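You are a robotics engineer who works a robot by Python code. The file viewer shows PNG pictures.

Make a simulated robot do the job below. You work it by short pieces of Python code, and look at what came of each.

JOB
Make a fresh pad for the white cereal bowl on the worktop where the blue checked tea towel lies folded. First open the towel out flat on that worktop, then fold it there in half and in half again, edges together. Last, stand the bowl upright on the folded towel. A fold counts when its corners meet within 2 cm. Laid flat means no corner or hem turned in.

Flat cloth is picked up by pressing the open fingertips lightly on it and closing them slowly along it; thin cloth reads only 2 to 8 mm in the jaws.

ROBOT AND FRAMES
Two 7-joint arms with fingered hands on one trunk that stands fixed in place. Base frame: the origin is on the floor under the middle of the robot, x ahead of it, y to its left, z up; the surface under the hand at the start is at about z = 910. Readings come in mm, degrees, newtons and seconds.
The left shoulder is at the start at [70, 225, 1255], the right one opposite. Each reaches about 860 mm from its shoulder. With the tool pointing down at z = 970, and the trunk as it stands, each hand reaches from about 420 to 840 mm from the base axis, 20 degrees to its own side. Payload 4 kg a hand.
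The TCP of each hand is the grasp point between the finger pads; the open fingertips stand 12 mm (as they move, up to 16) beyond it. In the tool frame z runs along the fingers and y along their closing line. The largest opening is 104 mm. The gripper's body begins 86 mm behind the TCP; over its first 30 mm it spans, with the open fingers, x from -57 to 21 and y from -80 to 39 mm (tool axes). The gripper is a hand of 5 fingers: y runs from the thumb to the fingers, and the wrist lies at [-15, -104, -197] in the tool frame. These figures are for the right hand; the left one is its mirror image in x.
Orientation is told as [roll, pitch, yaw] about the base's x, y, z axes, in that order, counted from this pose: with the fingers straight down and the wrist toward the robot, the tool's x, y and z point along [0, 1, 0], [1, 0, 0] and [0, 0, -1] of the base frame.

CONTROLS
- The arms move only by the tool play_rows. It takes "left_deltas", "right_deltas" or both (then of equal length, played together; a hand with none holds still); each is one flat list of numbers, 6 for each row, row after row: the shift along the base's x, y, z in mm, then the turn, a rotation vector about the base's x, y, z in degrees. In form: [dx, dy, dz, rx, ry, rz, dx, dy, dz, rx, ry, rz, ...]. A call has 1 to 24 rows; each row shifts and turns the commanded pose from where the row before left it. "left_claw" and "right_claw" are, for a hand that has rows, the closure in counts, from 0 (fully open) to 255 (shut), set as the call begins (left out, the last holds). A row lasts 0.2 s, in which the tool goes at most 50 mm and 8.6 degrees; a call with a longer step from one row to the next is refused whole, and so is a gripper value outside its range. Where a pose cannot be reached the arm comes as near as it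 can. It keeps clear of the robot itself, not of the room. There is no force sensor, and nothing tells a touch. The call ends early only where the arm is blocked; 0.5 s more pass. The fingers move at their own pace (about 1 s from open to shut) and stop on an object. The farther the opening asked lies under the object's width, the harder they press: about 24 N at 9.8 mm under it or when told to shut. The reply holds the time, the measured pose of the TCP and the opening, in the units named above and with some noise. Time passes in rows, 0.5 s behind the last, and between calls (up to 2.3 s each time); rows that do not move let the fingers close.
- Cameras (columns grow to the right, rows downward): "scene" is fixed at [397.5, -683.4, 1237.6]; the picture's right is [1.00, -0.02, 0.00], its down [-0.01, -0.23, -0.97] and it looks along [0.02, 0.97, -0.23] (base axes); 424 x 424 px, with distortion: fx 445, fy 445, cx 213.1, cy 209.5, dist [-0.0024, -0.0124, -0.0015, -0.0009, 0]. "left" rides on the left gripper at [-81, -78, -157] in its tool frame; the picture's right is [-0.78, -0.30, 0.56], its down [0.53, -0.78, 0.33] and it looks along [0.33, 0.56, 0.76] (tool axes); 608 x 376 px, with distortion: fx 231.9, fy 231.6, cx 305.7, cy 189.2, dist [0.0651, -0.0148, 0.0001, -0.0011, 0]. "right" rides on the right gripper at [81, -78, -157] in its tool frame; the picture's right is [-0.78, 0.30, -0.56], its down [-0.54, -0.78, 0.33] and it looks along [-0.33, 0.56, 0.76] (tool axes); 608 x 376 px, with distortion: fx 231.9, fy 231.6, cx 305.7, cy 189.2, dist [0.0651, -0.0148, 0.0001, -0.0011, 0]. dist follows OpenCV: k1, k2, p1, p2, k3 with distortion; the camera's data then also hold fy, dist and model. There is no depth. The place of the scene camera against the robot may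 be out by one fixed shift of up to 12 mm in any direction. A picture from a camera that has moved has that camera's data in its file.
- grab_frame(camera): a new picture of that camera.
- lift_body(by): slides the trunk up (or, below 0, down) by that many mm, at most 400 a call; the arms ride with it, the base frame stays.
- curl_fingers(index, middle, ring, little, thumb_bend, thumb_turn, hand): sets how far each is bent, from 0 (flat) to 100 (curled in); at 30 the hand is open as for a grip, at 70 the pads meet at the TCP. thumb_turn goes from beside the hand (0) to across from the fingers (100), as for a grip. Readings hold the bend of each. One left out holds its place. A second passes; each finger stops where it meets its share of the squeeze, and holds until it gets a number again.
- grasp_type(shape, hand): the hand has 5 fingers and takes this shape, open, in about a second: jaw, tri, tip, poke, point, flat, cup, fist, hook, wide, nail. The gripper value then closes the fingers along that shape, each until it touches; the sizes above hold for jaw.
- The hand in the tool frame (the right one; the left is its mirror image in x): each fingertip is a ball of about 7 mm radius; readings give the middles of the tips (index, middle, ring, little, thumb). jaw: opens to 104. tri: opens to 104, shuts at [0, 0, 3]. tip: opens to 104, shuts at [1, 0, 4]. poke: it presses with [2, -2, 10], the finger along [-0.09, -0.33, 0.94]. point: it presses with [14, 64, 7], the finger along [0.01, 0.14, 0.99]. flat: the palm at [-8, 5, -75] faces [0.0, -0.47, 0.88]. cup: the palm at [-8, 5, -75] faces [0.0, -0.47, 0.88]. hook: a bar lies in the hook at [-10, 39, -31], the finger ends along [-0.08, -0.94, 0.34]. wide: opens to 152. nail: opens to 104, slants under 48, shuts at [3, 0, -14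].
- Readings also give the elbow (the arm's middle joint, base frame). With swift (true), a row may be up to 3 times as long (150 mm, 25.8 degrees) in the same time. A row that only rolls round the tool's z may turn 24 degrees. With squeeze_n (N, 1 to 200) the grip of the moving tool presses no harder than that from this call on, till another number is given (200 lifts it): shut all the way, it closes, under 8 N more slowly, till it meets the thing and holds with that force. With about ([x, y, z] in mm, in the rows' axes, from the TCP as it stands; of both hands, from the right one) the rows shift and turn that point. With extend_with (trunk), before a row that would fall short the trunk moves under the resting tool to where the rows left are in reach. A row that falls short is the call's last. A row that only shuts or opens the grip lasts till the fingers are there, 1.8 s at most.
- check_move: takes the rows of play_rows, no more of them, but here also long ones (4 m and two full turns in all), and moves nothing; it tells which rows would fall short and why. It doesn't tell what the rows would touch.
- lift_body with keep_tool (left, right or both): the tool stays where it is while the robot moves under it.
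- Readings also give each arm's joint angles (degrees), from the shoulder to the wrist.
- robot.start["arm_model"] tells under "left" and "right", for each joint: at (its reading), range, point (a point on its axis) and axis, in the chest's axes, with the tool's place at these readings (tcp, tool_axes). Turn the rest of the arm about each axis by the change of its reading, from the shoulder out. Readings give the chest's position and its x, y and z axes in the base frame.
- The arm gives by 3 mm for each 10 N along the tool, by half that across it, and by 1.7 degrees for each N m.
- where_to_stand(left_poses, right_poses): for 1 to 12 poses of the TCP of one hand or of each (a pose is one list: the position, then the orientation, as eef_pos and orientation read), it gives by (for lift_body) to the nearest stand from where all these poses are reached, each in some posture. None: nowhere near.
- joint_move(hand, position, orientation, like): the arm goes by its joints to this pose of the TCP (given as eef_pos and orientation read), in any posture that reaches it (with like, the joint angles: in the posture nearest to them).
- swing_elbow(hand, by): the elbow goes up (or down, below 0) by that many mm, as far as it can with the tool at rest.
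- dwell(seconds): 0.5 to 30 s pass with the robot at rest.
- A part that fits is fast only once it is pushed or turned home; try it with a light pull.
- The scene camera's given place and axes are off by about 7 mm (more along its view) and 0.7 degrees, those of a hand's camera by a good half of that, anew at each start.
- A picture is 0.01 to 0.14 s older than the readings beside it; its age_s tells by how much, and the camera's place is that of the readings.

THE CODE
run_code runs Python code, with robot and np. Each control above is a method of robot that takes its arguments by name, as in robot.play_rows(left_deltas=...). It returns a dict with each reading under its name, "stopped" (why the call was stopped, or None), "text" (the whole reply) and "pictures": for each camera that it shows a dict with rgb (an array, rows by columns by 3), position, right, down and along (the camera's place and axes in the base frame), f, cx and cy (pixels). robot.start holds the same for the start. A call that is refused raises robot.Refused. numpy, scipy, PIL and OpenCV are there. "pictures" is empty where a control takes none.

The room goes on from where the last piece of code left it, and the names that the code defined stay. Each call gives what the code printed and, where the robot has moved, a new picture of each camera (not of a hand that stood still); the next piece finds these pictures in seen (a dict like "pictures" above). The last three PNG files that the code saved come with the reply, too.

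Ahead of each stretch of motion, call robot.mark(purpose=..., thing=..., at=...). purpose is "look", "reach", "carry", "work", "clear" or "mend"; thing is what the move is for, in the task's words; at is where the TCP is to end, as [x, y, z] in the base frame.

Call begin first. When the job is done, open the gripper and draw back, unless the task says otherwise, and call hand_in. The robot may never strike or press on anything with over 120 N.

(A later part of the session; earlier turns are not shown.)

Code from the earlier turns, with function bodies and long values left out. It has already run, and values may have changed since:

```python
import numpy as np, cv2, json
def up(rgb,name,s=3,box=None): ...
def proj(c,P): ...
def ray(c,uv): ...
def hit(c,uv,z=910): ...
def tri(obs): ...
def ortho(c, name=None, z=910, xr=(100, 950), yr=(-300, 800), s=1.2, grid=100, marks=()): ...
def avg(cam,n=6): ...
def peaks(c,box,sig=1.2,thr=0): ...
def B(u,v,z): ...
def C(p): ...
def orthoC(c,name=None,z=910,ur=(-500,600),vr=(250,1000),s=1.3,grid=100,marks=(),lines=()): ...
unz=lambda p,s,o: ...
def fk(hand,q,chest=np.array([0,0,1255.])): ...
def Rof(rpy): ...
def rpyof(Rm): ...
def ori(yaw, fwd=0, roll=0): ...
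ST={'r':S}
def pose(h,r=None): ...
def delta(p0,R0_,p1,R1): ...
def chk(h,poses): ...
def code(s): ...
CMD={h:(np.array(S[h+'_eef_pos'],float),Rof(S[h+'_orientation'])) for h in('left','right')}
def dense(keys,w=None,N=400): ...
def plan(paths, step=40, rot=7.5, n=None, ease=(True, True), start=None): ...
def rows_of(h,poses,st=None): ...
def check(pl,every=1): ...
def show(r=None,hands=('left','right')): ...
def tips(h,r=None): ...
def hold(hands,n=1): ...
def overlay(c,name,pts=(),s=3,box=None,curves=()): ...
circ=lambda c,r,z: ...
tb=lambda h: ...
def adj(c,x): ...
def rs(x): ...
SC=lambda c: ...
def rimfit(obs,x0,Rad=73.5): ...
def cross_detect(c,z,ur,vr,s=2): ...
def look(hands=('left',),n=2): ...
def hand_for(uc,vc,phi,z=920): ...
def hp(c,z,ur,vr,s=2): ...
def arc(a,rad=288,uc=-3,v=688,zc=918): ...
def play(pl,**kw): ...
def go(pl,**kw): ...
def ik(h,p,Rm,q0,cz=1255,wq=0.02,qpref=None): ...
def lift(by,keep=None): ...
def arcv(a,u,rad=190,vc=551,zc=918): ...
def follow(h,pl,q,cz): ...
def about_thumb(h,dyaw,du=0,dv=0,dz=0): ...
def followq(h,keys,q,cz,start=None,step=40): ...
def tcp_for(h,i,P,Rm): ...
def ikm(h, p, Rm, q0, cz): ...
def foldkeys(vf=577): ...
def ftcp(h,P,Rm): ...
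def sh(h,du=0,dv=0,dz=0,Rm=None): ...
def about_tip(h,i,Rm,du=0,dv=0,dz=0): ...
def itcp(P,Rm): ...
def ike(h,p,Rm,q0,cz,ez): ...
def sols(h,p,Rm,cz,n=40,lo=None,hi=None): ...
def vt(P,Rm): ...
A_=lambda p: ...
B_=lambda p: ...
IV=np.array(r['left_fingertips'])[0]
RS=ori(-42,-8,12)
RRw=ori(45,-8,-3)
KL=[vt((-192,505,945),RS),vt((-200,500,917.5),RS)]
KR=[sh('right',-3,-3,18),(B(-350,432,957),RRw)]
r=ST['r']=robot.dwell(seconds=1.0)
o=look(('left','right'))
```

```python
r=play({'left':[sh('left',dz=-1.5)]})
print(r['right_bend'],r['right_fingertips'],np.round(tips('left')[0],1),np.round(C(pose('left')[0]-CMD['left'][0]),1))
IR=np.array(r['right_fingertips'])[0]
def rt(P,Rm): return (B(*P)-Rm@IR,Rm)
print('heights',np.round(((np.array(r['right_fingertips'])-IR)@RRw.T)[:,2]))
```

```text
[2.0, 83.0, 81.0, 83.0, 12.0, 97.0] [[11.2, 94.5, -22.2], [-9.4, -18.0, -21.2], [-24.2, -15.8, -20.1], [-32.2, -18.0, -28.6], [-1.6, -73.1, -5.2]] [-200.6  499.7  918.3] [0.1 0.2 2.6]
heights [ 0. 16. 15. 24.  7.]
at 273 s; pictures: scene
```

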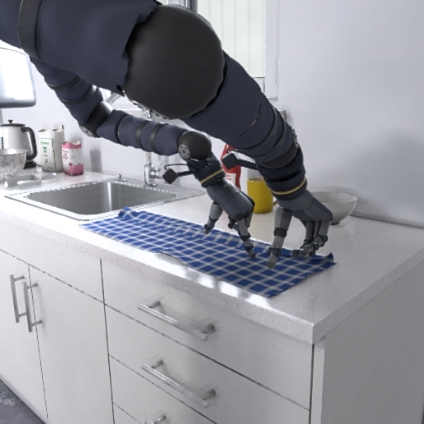

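```python
RRw=ori(45,-11,-3)
r=go(plan({'right':[rt((-343,524,938),RRw),rt((-345,530,919.5),RRw)]},step=16))
print(r['right_bend'],np.round(tips('right'),1))
o=look(('left','right'),n=3)
up(o['left']['rgb'],'a.png',8,box=(190,60,300,170));up(o['right']['rgb'],'b.png',8,box=(260,70,390,170));up(o['scene']['rgb'],'c.png',14,box=(285,225,350,280))
```

```text
[2.0, 93.0, 90.0, 91.0, 12.0, 97.0] [[-345.1  528.8  921.4]
 [-364.2  424.6  965.2]
 [-377.2  417.5  965.6]
 [-385.5  421.7  973.2]
 [-357.9  361.1  937.3]]
at 275 s; pictures: scene, right, a.png, b.png, c.png
```

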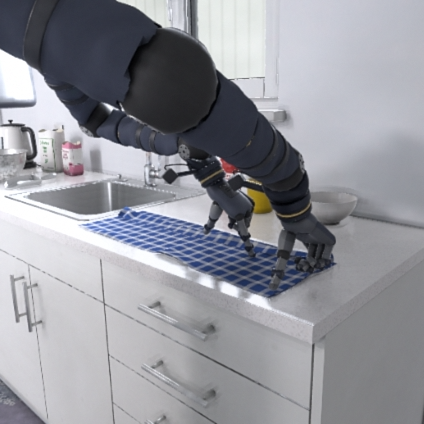

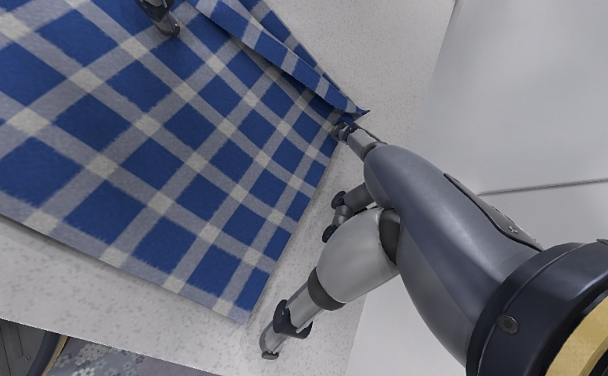

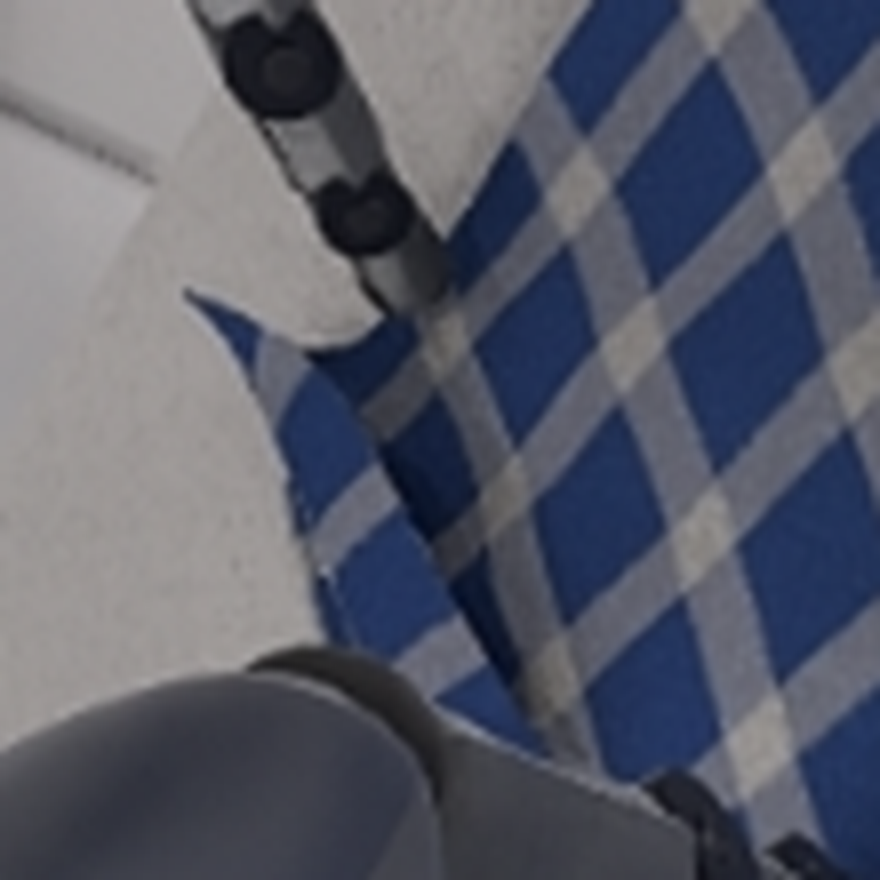

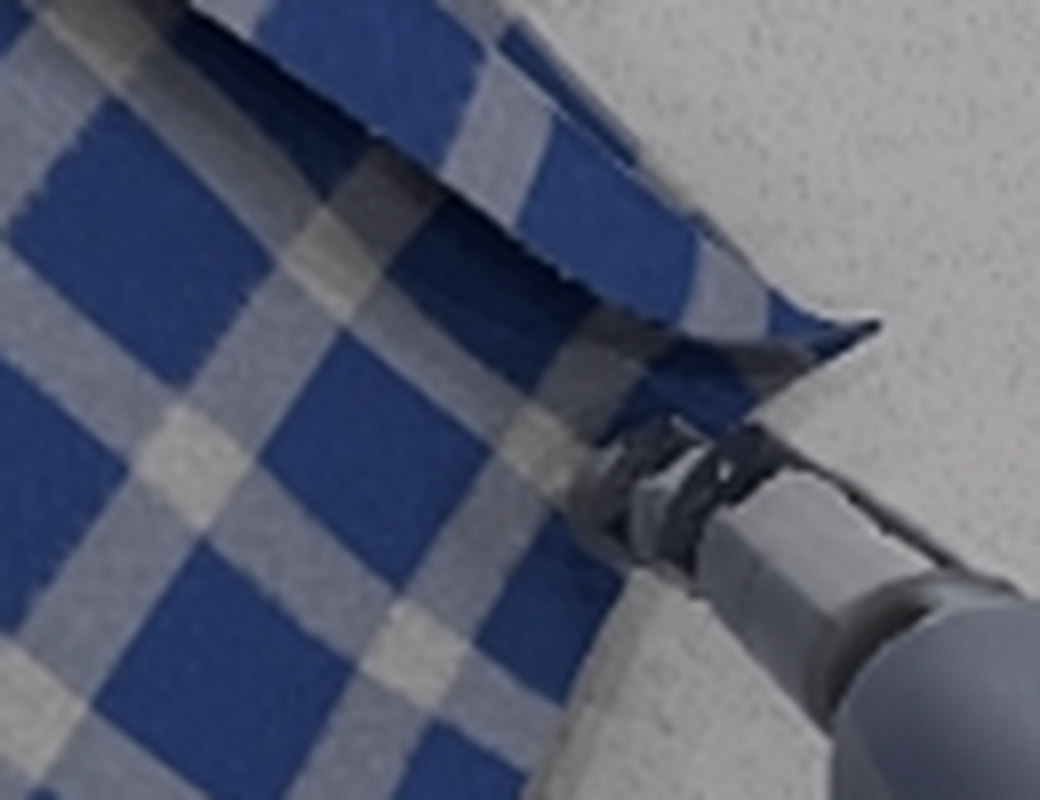

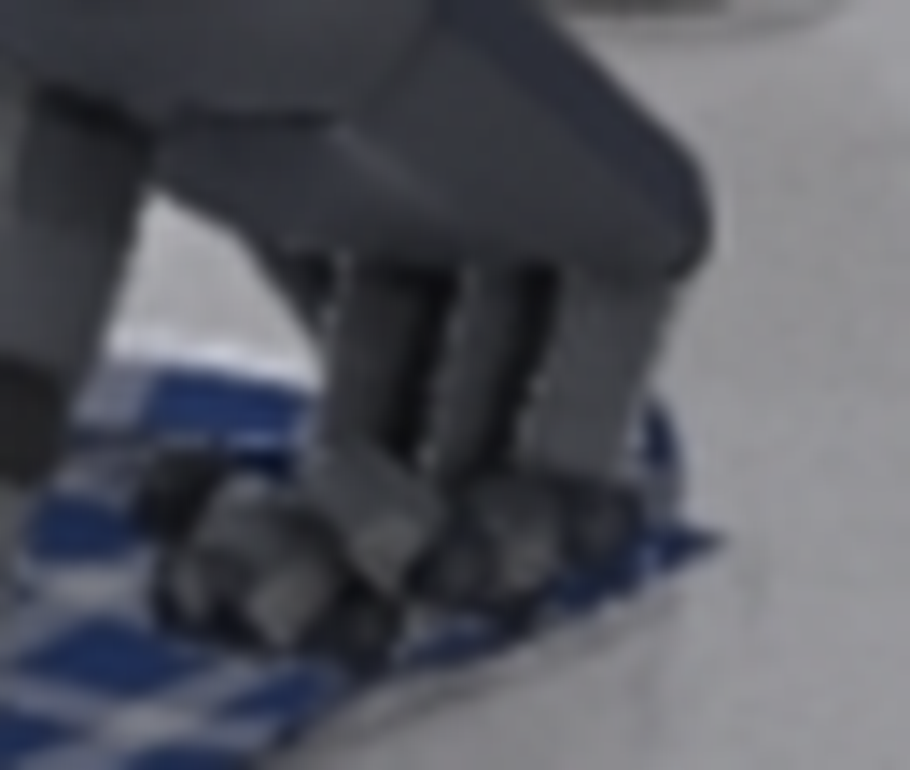

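```python
r=go(plan({'right':[rt((-342,545,918.3),RRw),rt((-341,558,919),RRw),rt((-341,570,923),RRw)]},step=10))
print(np.round(tips('right')[0],1))
o=look(('left','right'),n=3)
up(o['left']['rgb'],'a.png',8,box=(190,60,300,170));up(o['right']['rgb'],'b.png',6,box=(220,60,390,180))
```

```text
[-339.9  567.7  924.5]
at 277 s; pictures: scene, right, a.png, b.png
```

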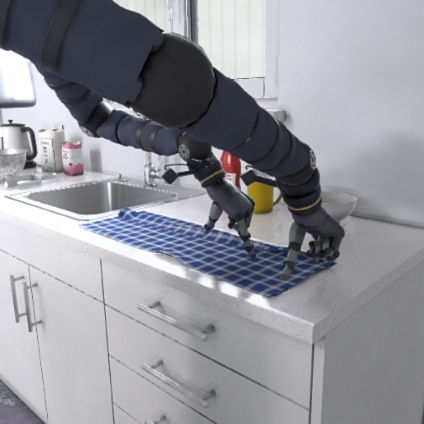

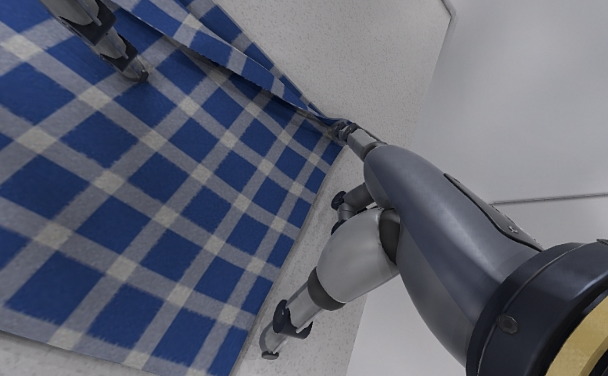

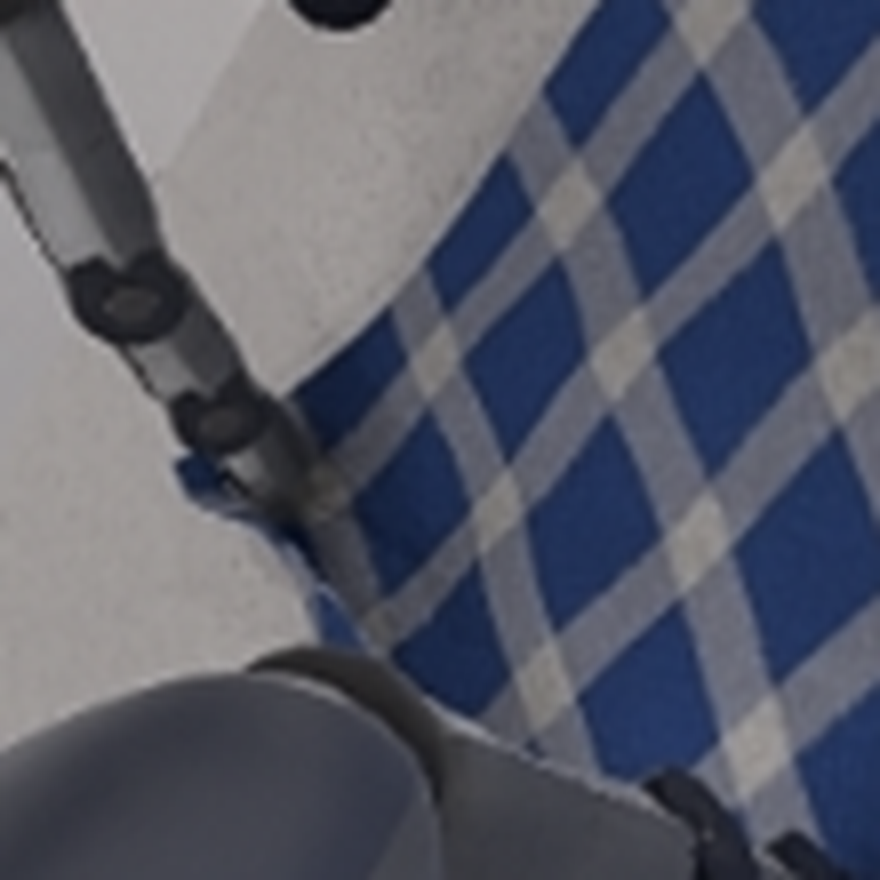

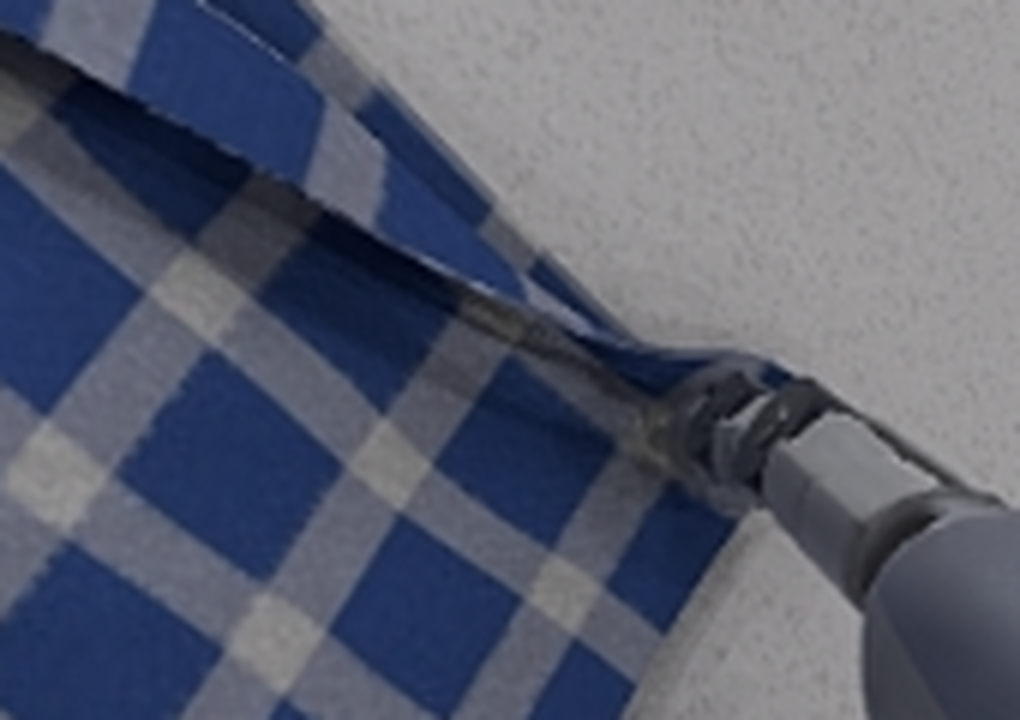

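```python
r=go(plan({'right':[rt((-341,578,921),RRw),rt((-341,581,913.8),RRw)]},step=7))
print(np.round(tips('right')[0],1),np.round(C(pose('right')[0]-CMD['right'][0]),1),r['right_bend'])
o=look(('left','right'),n=3)
up(o['left']['rgb'],'a.png',6,box=(180,60,330,210));up(o['right']['rgb'],'b.png',4,box=(110,0,390,180))
```

```text
[-340.3  581.4  918.8] [ 0.1 -0.6  3.3] [1.0, 100.0, 100.0, 100.0, 12.0, 97.0]
at 278 s; pictures: scene, right, a.png, b.png
```

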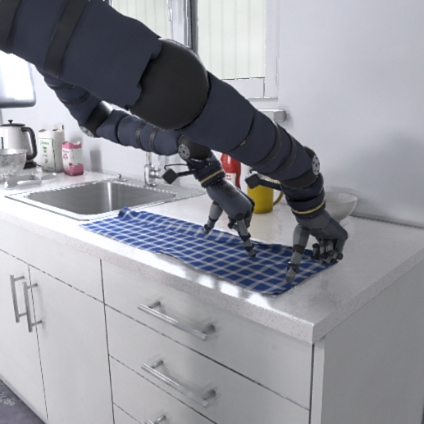

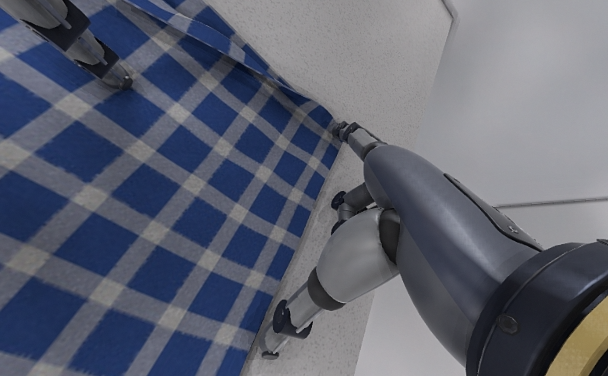

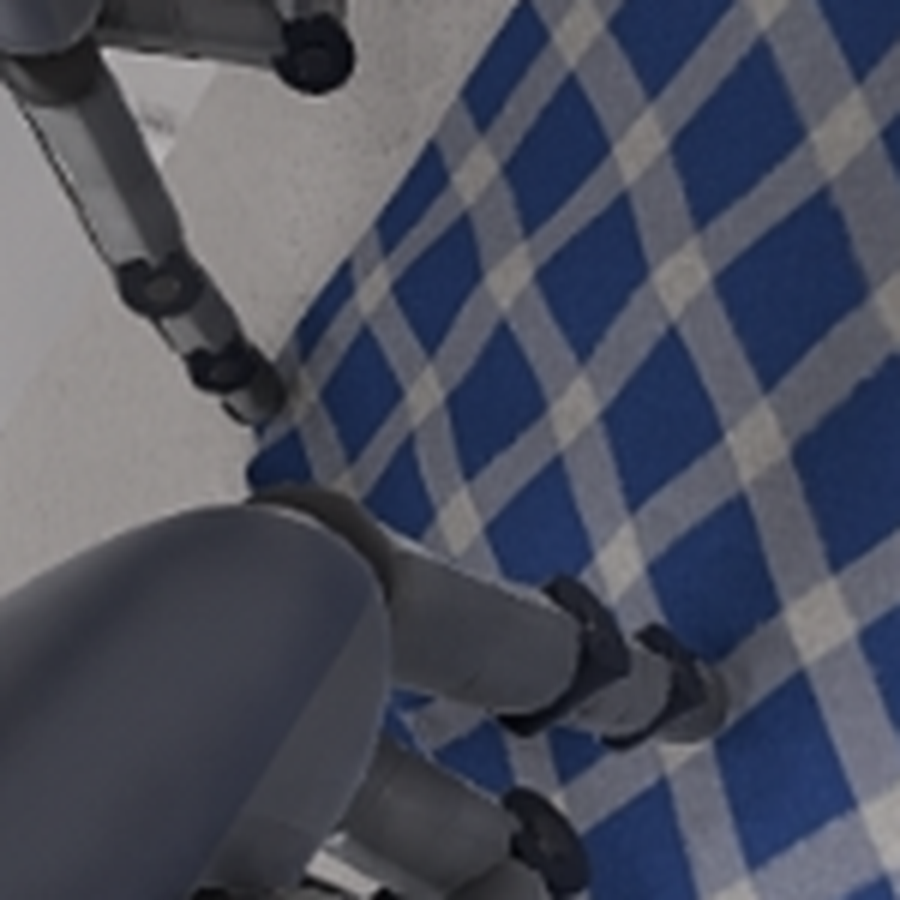

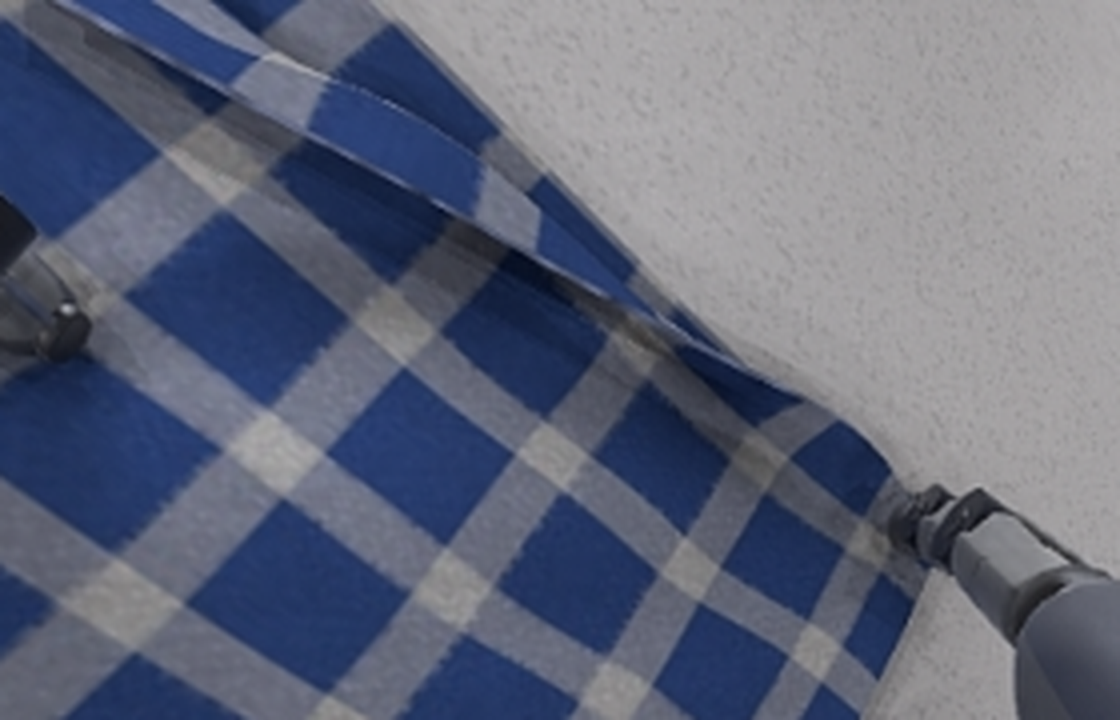

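```python
print(np.round(C(np.array(o['right']['position']))),np.round(C(np.array(o['left']['position']))))
r=play({'right':[sh('right',dz=-1)]})
zs=921.3
R1=ori(-42,-10,10)
ks=[vt((-215,512,924),R1),vt((-245,540,922),R1),vt((-252,562,zs),R1),vt((-240,577,zs),R1),vt((-200,583,zs),ori(-32,-10,13)),vt((-140,586,zs),ori(-15,-9,17))]
robot.mark(purpose='mend',thing='tea towel (stroke the hem open along its length)',at=[float(x) for x in vt((310,594,zs),ori(45,-6,22))[0]])
r=go(plan({'left':ks},step=18))
print(np.round(tips('left')[0],1),np.round(tips('right')[0],1))
o=look(('left','right'),n=3)
up(o['left']['rgb'],'a.png',2);up(o['right']['rgb'],'b.png',2);up(o['scene']['rgb'],'c.png',3.6,box=(60,170,360,310))
```

```text
[-262.  434. 1078.] [ -95.  382. 1075.]
[-141.4  587.6  921.7] [-342.5  582.6  917.3]
at 282 s; pictures: scene, left, a.png, b.png, c.png
```

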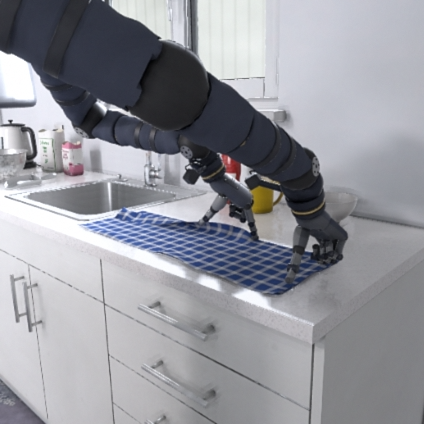

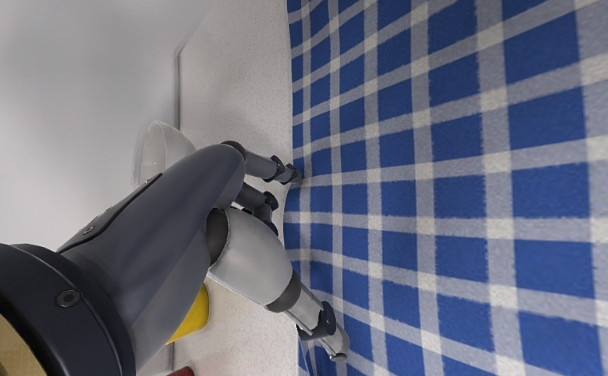

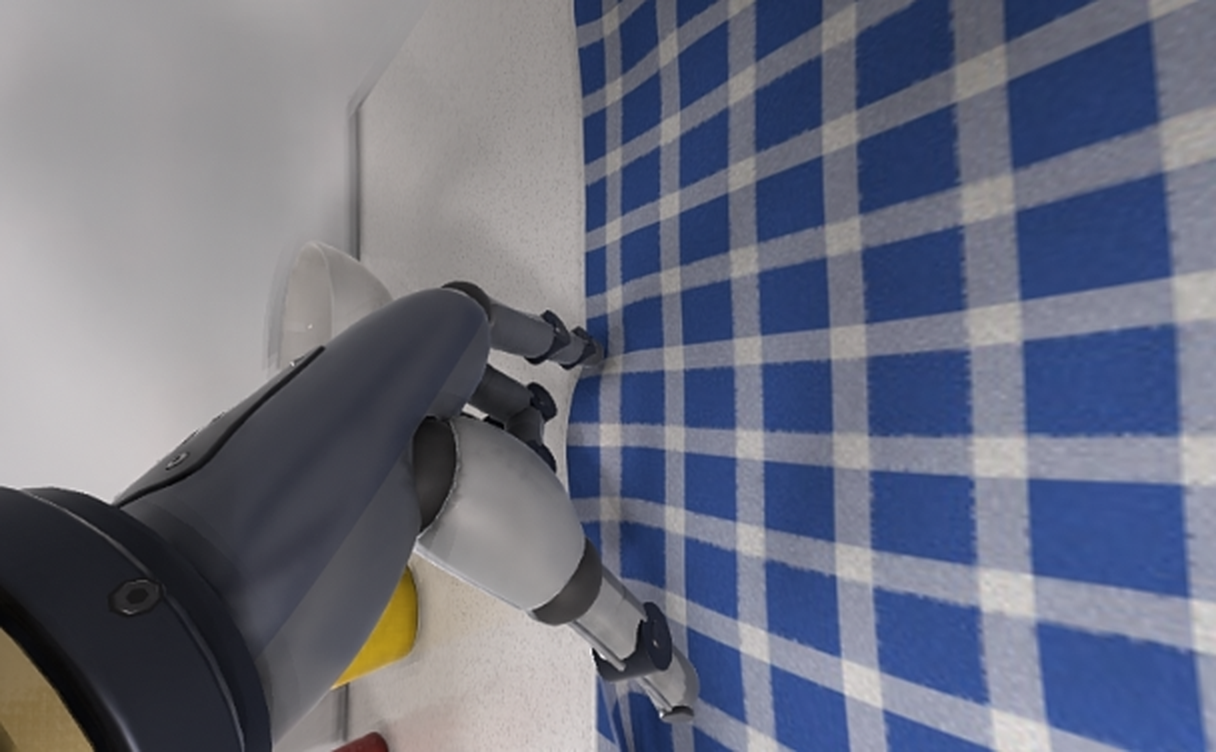

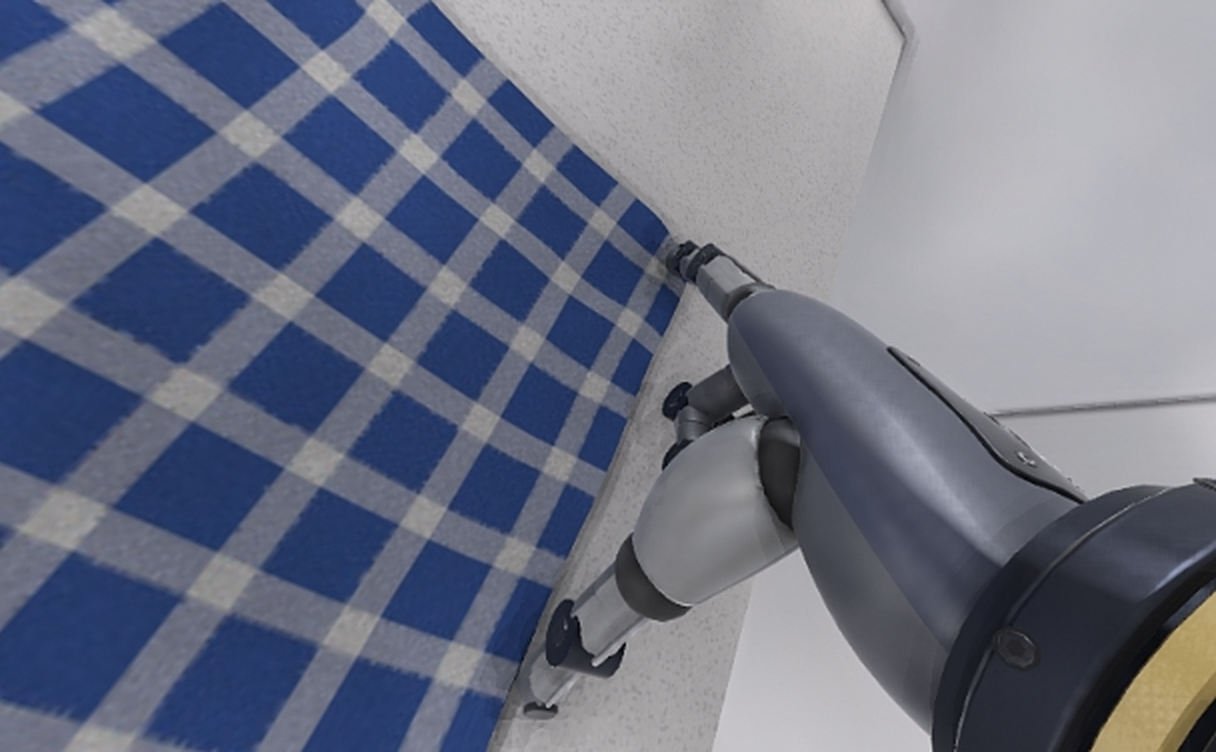

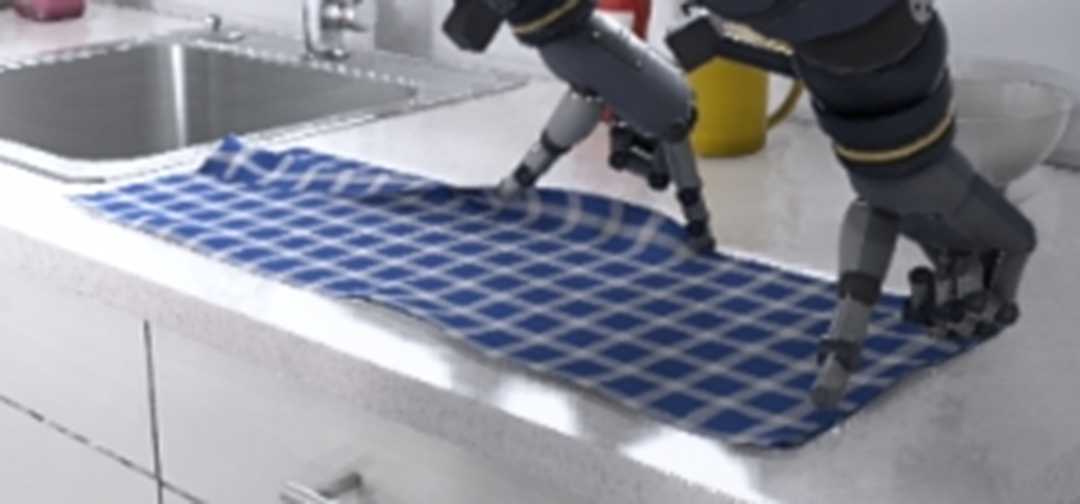

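```python
ks=[vt((-50,587,zs),ori(8,-8,20)),vt((40,589,zs),ori(26,-7,22)),vt((130,590,zs),ori(38,-6,22))]
r=go(plan({'left':ks},step=24))
print(np.round(tips('left')[0],1),np.round(tips('right')[0],1))
o=look(('left',),n=3)
orthoC(o['left'],'a.png',z=913,ur=(-200,380),vr=(330,680),s=1.8,grid=50,marks=[tips('left')[0][:2]]);up(o['scene']['rgb'],'c.png',3.6,box=(60,170,360,310))
```

```text
[129.1 591.3 921.7] [-342.5  582.7  917.3]
at 285 s; pictures: scene, left, a.png, c.png
```

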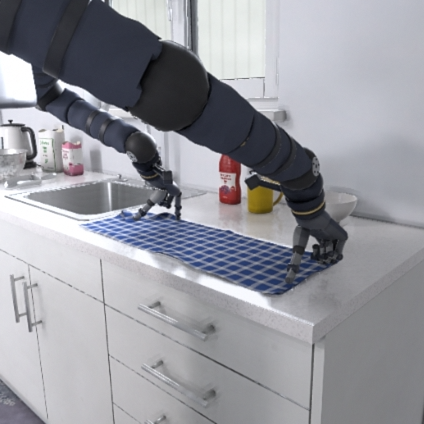

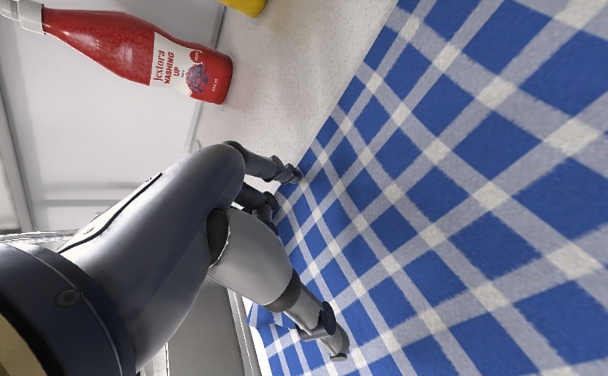

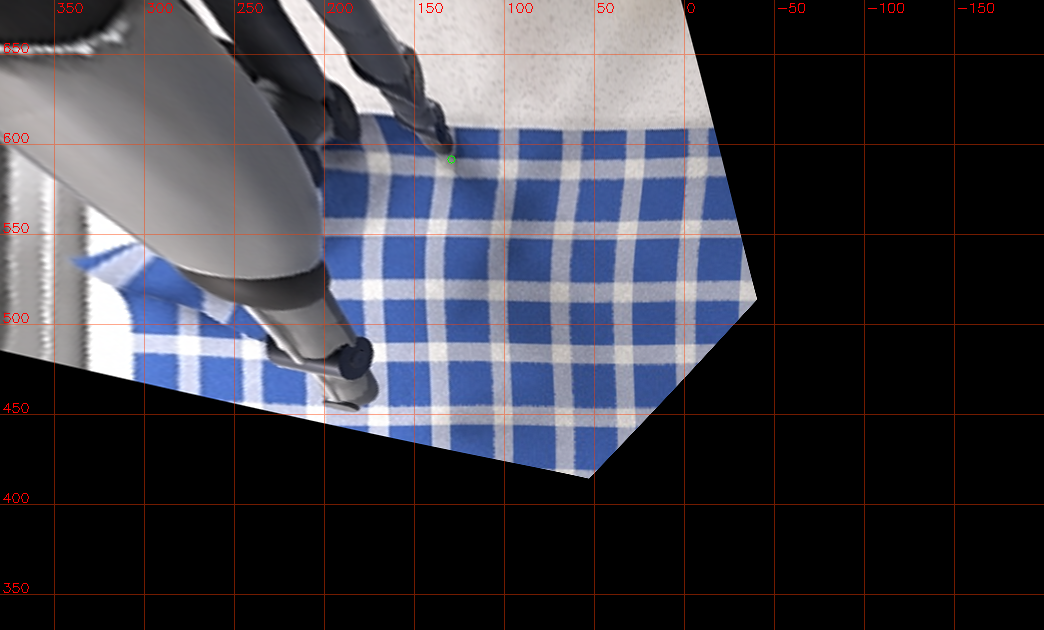

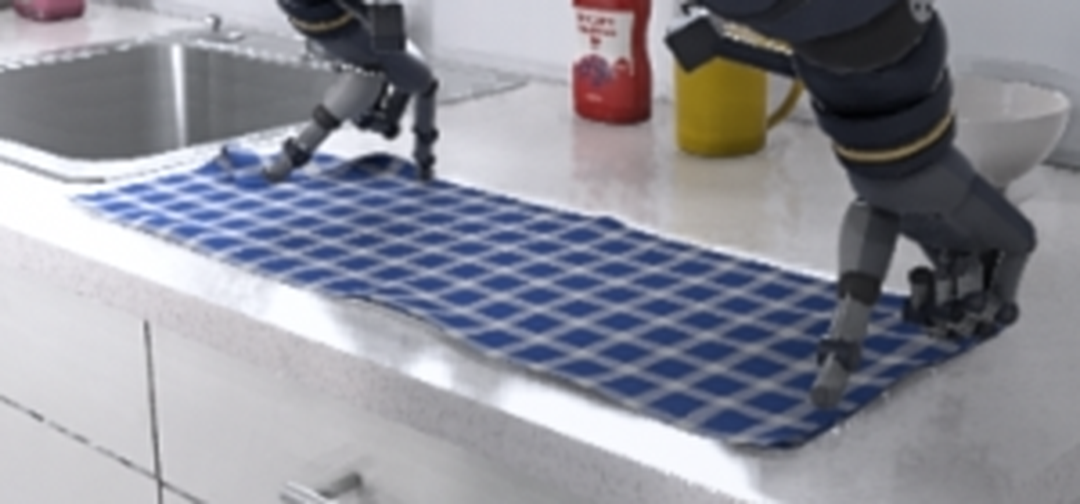

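```python
R2=ori(45,-7,22)
ks=[vt((215,590,zs),ori(43,-7,22)),vt((275,592,zs),R2),vt((296,594,zs),R2),vt((312,595,930),R2),vt((300,590,985),ori(42,-4,12))]
r=go(plan({'left':ks},step=22))
print(np.round(tips('left')[0],1));show(hands=('left',))
o=look(('left',),n=3)
orthoC(o['left'],'a.png',z=913,ur=(0,380),vr=(340,680),s=2.6,grid=50);up(o['scene']['rgb'],'c.png',3.6,box=(60,170,360,310));up(o['left']['rgb'],'b.png',5,box=(260,100,460,260))
```

```text
[300.8 591.4 985.6]
t 288.3 stopped None chest [0.1, -0.1, 1408.5]
left uvz [308.4 535.8 993.7] rpy [12.1, 3.8, 42.8] err(uvz) [1.6 0.2 0.1] open 116.1 bend [31.0, 100.0, 100.0, 100.0, 13.0, 97.0] 
   q [-66.5, 33.8, 45.9, 118.7, 27.1, -52.4, 36.8] elbow uvz [ 412.  177. 1290.]
at 289 s; pictures: scene, left, a.png, c.png, b.png
```

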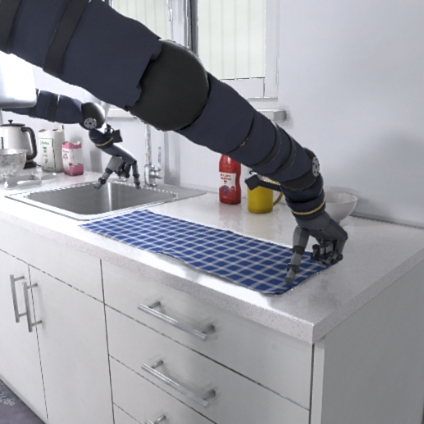

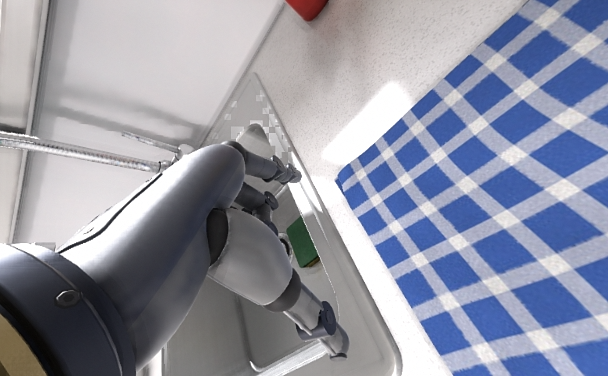

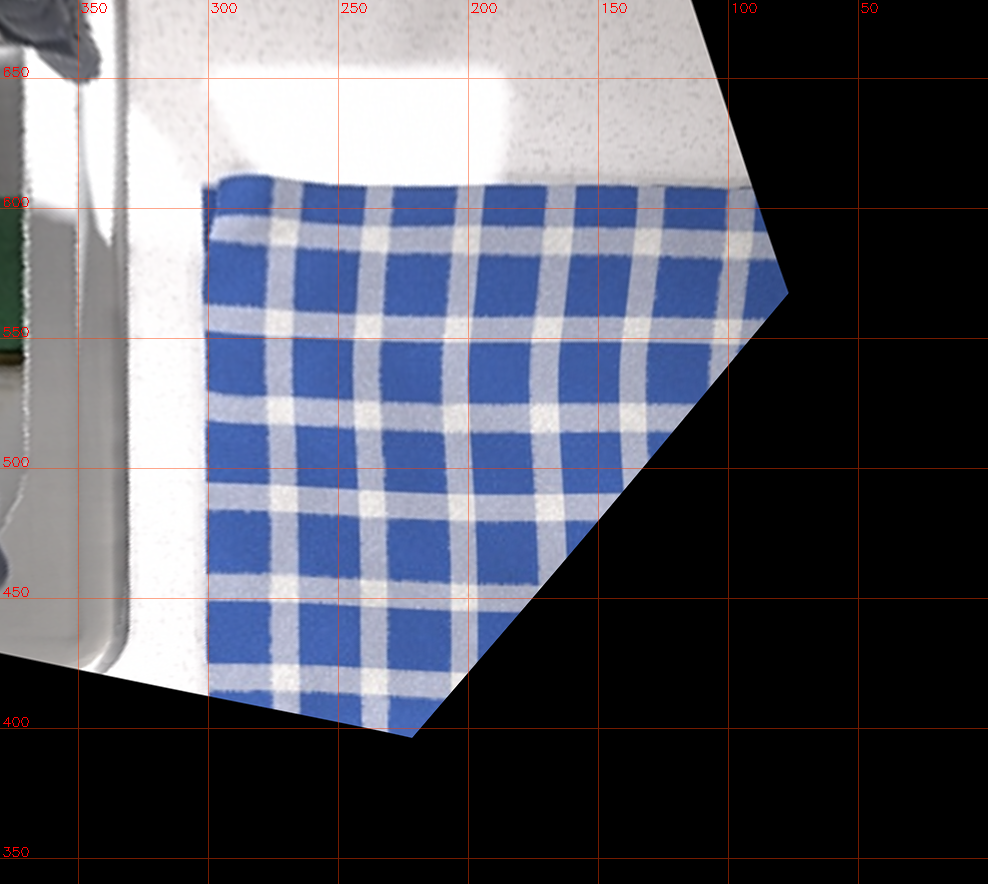

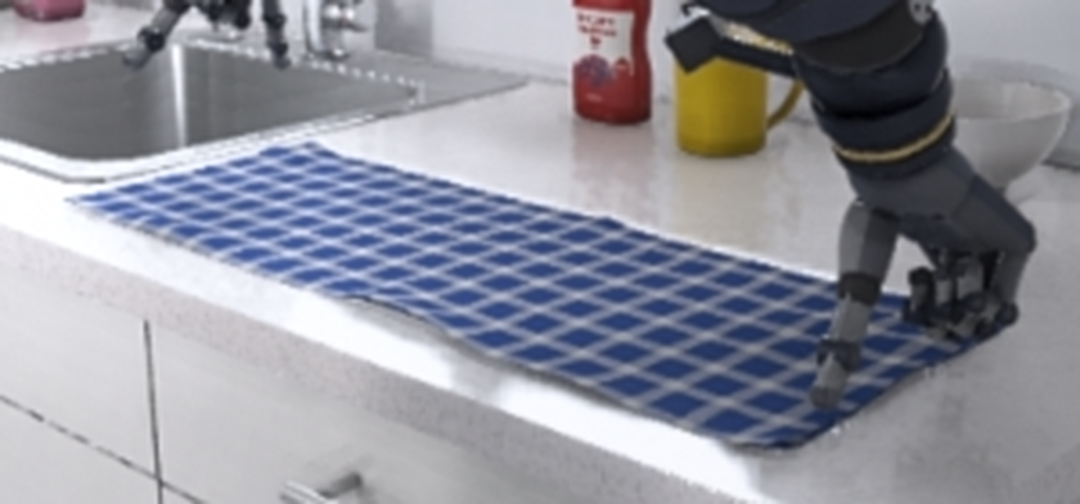

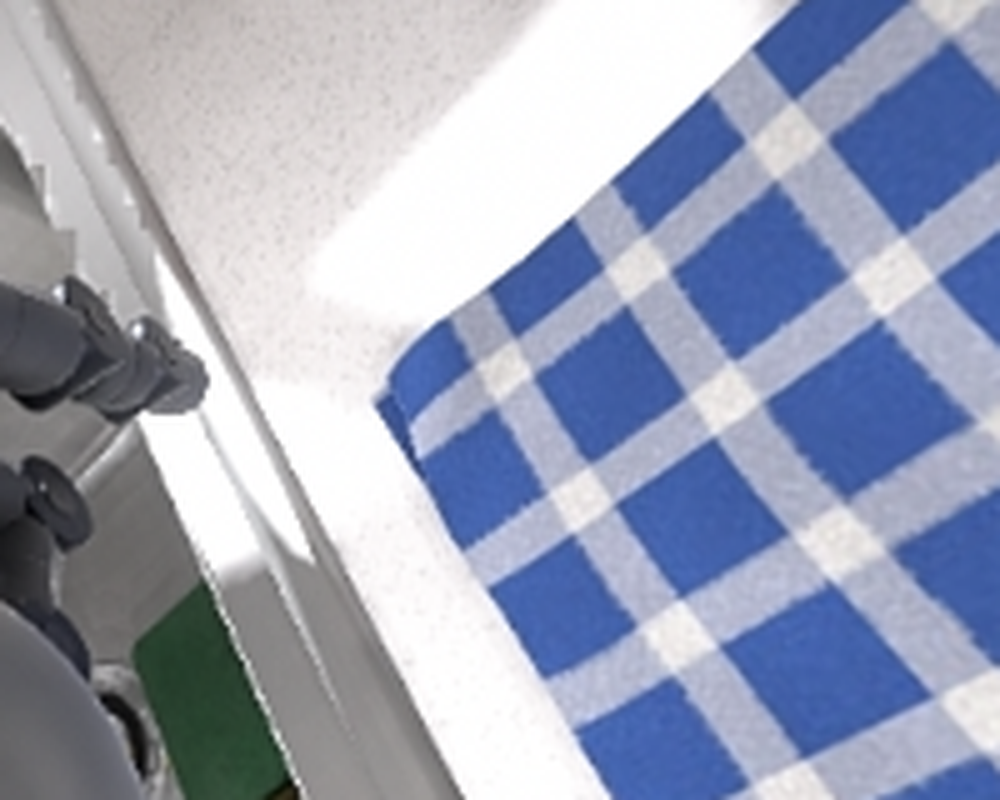

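```python
ql=np.array(ST['r']['left_joint angles']);qr=np.array(ST['r']['right_joint angles']);print(ql,qr)
for y0,y1 in ((90,150),(90,130),(100,150)):
  for uend in (-20,40):
    p0=(B(-335,378,990),ori(y0,0,0))
    q0,e,m=ikm('right',*p0,[60,20,-95,90,45,-45,-20],1408)
    ks=[(B(-335,378,921),ori(y0,0,0)),(B(-370,380,1080),ori(y0+10,0,0)),(B(-385,385,1240),ori(y0+25,0,0)),(B(uend-300,385,1215),ori(y0+32,0,0)),(B(uend-130,388,1130),ori((y0+32+y1)/2,0,0)),(B(uend,390,940),ori(y1,0,0))]
    Q,e2,m2=followq('right',ks,q0,1408,start={'right':p0},step=90)
    print('R',y0,y1,uend,np.round(q0).astype(int),round(m),'| path',round(e2,1),round(m2),np.round(Q[len(Q)//2]).astype(int),np.round(Q[-1]).astype(int))
for y0,y1 in ((0,-55),(0,-40)):
    p0=(B(-335,572,990),ori(y0,0,0))
    q0,e,m=ikm('left',*p0,[50,50,-80,80,40,-30,40],1408)
    ks=[(B(-335,572,921),ori(y0,0,0)),(B(-370,574,1080),ori(y0-10,0,0)),(B(-385,578,1240),ori(y0-22,0,0)),(B(-310,580,1215),ori(y0-28,0,0)),(B(-140,582,1130),ori((y0-28+y1)/2,0,0)),(B(-10,585,940),ori(y1,0,0))]
    Q,e2,m2=followq('left',ks,q0,1408,start={'left':p0},step=90)
    print('L',y0,y1,np.round(q0).astype(int),round(m),'| path',round(e2,1),round(m2),np.round(Q[len(Q)//2]).astype(int),np.round(Q[-1]).astype(int))
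```

```text
[-66.5  33.8  45.9 118.7  27.1 -52.4  36.8] [  61.2   -6.6  -95.1   39.6 -116.3   41.4 -169.8]
R 90 150 -20 [ 56  20 -78  78  84 -54 -43] 43 | path 9.7 0 [ 78  13 -69  75 106 -87 -61] [ 49 -23 -90  49  89 -69 -85]
R 90 150 40 [ 56  20 -78  78  84 -54 -43] 43 | path 32.0 0 [ 76   9 -71  82 103 -82 -52] [ 45 -23 -90  56  81 -65 -78]
R 90 130 -20 [ 56  20 -78  78  84 -54 -43] 43 | path 0.0 5 [ 78  13 -69  75 106 -87 -61] [ 50 -18 -93  58  85 -58 -62]
R 90 130 40 [ 56  20 -78  78  84 -54 -43] 43 | path 7.6 0 [ 76   9 -71  82 103 -82 -52] [ 43 -23 -90  57  74 -58 -58]
R 100 150 -20 [ 56  17 -75  73  88 -60 -57] 40 | path 9.7 0 [ 78  10 -67  69 107 -94 -71] [ 49 -23 -90  49  89 -69 -85]
R 100 150 40 [ 56  17 -75  73  88 -60 -57] 40 | path 32.0 0 [ 76   6 -69  77 105 -88 -62] [ 45 -23 -90  56  81 -65 -78]
L 0 -55 [ 57  33 -77  79  32 -56  58] 56 | path 0.0 38 [ 75  45 -68  91  70 -66  16] [ 32  75 -70  87 124 -33 -77]
L 0 -40 [ 57  33 -77  79  32 -56  58] 56 | path 0.0 35 [ 75  45 -68  91  70 -66  16] [ 33  78 -74  93 114 -20 -55]
at 289 s; pictures: none, as the robot has not moved
```

```python
pR=(B(-345,440,1075),ori(40,-4,-2));pL=(B(-120,545,1010),ori(5,0,4))
robot.mark(purpose='reach',thing='tea towel (the two corners of its right end)',at=[float(x) for x in B(-335,572,922)])
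KR=[sh('right',0,-4,25),(B(-350,470,1030),ori(43,-8,-3)),pR]
KL=[(B(250,540,1005),ori(38,-3,10)),(B(60,548,1015),ori(22,-1,6)),pL]
r=go(plan({'left':KL,'right':KR},step=45),left_claw=172,right_claw=172,squeeze_n=8)
show()
o=look(('left','right'),n=3)
orthoC(o['right'],'a.png',z=911,ur=(-420,-20),vr=(320,660),s=2.6,grid=50);orthoC(o['left'],'b.png',z=913,ur=(-420,-20),vr=(320,660),s=2.6,grid=50);up(o['scene']['rgb'],'c.png',3.6,box=(60,170,360,310))
qr=np.array(r['right_joint angles'])
pJ=(B(-340,385,1040),ori(88,0,0));qJ,e,m=ikm('right',*pJ,[56,20,-78,78,84,-54,-43],1408);print(np.round(qJ),m)
pts=np.array([[6,25,4],[0,-25,3],[81,-78,-157],[-15,-104,-197]])
for f in np.linspace(0,1,9):
    t,Rt,J=fk('right',qr+(qJ-qr)*f,np.array([0,0,1408]));print(round(f,2),np.round(C(t+pts@Rt.T)).astype(int).tolist())
print(np.round(C(np.array(o['left']['position']))))
```

```text
t 291.5 stopped None chest [-0.6, 1.1, 1406.2]
left uvz [-120.3  545.4 1009.3] rpy [3.9, 0.0, 4.8] err(uvz) [-0.3  0.4 -0.7] open 34.5 bend [57.0, 57.0, 57.0, 57.0, 57.0, 100.0] 
   q [-1.3, 30.2, -7.2, 118.4, 13.2, -77.1, 23.3] elbow uvz [ 216.  333. 1119.]
right uvz [-343.7  441.  1077.3] rpy [-1.9, 4.3, 39.9] err(uvz) [1.3 1.  2.3] open 33.1 bend [57.0, 57.0, 57.0, 57.0, 58.0, 100.0] 
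   q [74.7, 13.9, -91.6, 86.1, -126.6, 58.2, -140.0] elbow uvz [-471.   68. 1322.]
[ 60.  21. -76.  82.  84. -57. -36.] 44.258917481347694
0.0 [[-340, 465, 1073], [-342, 415, 1078], [-252, 381, 1238], [-344, 350, 1283]]
0.12 [[-243, 473, 1106], [-237, 423, 1114], [-262, 401, 1298], [-353, 348, 1279]]
0.25 [[-203, 500, 1183], [-191, 454, 1201], [-320, 423, 1334], [-363, 345, 1274]]
0.38 [[-235, 538, 1251], [-226, 501, 1283], [-397, 433, 1320], [-372, 342, 1269]]
0.5 [[-313, 568, 1267], [-319, 540, 1308], [-453, 419, 1261], [-382, 339, 1263]]
0.62 [[-391, 572, 1220], [-415, 549, 1258], [-461, 381, 1190], [-392, 335, 1257]]
0.75 [[-423, 539, 1135], [-461, 517, 1160], [-424, 334, 1146], [-402, 330, 1251]]
0.88 [[-393, 476, 1059], [-434, 449, 1069], [-369, 294, 1151], [-412, 325, 1244]]
1.0 [[-319, 399, 1036], [-357, 367, 1037], [-334, 273, 1197], [-422, 319, 1237]]
[-140.  425. 1161.]
at 291 s; pictures: scene, right, left, a.png, b.png, c.png
```

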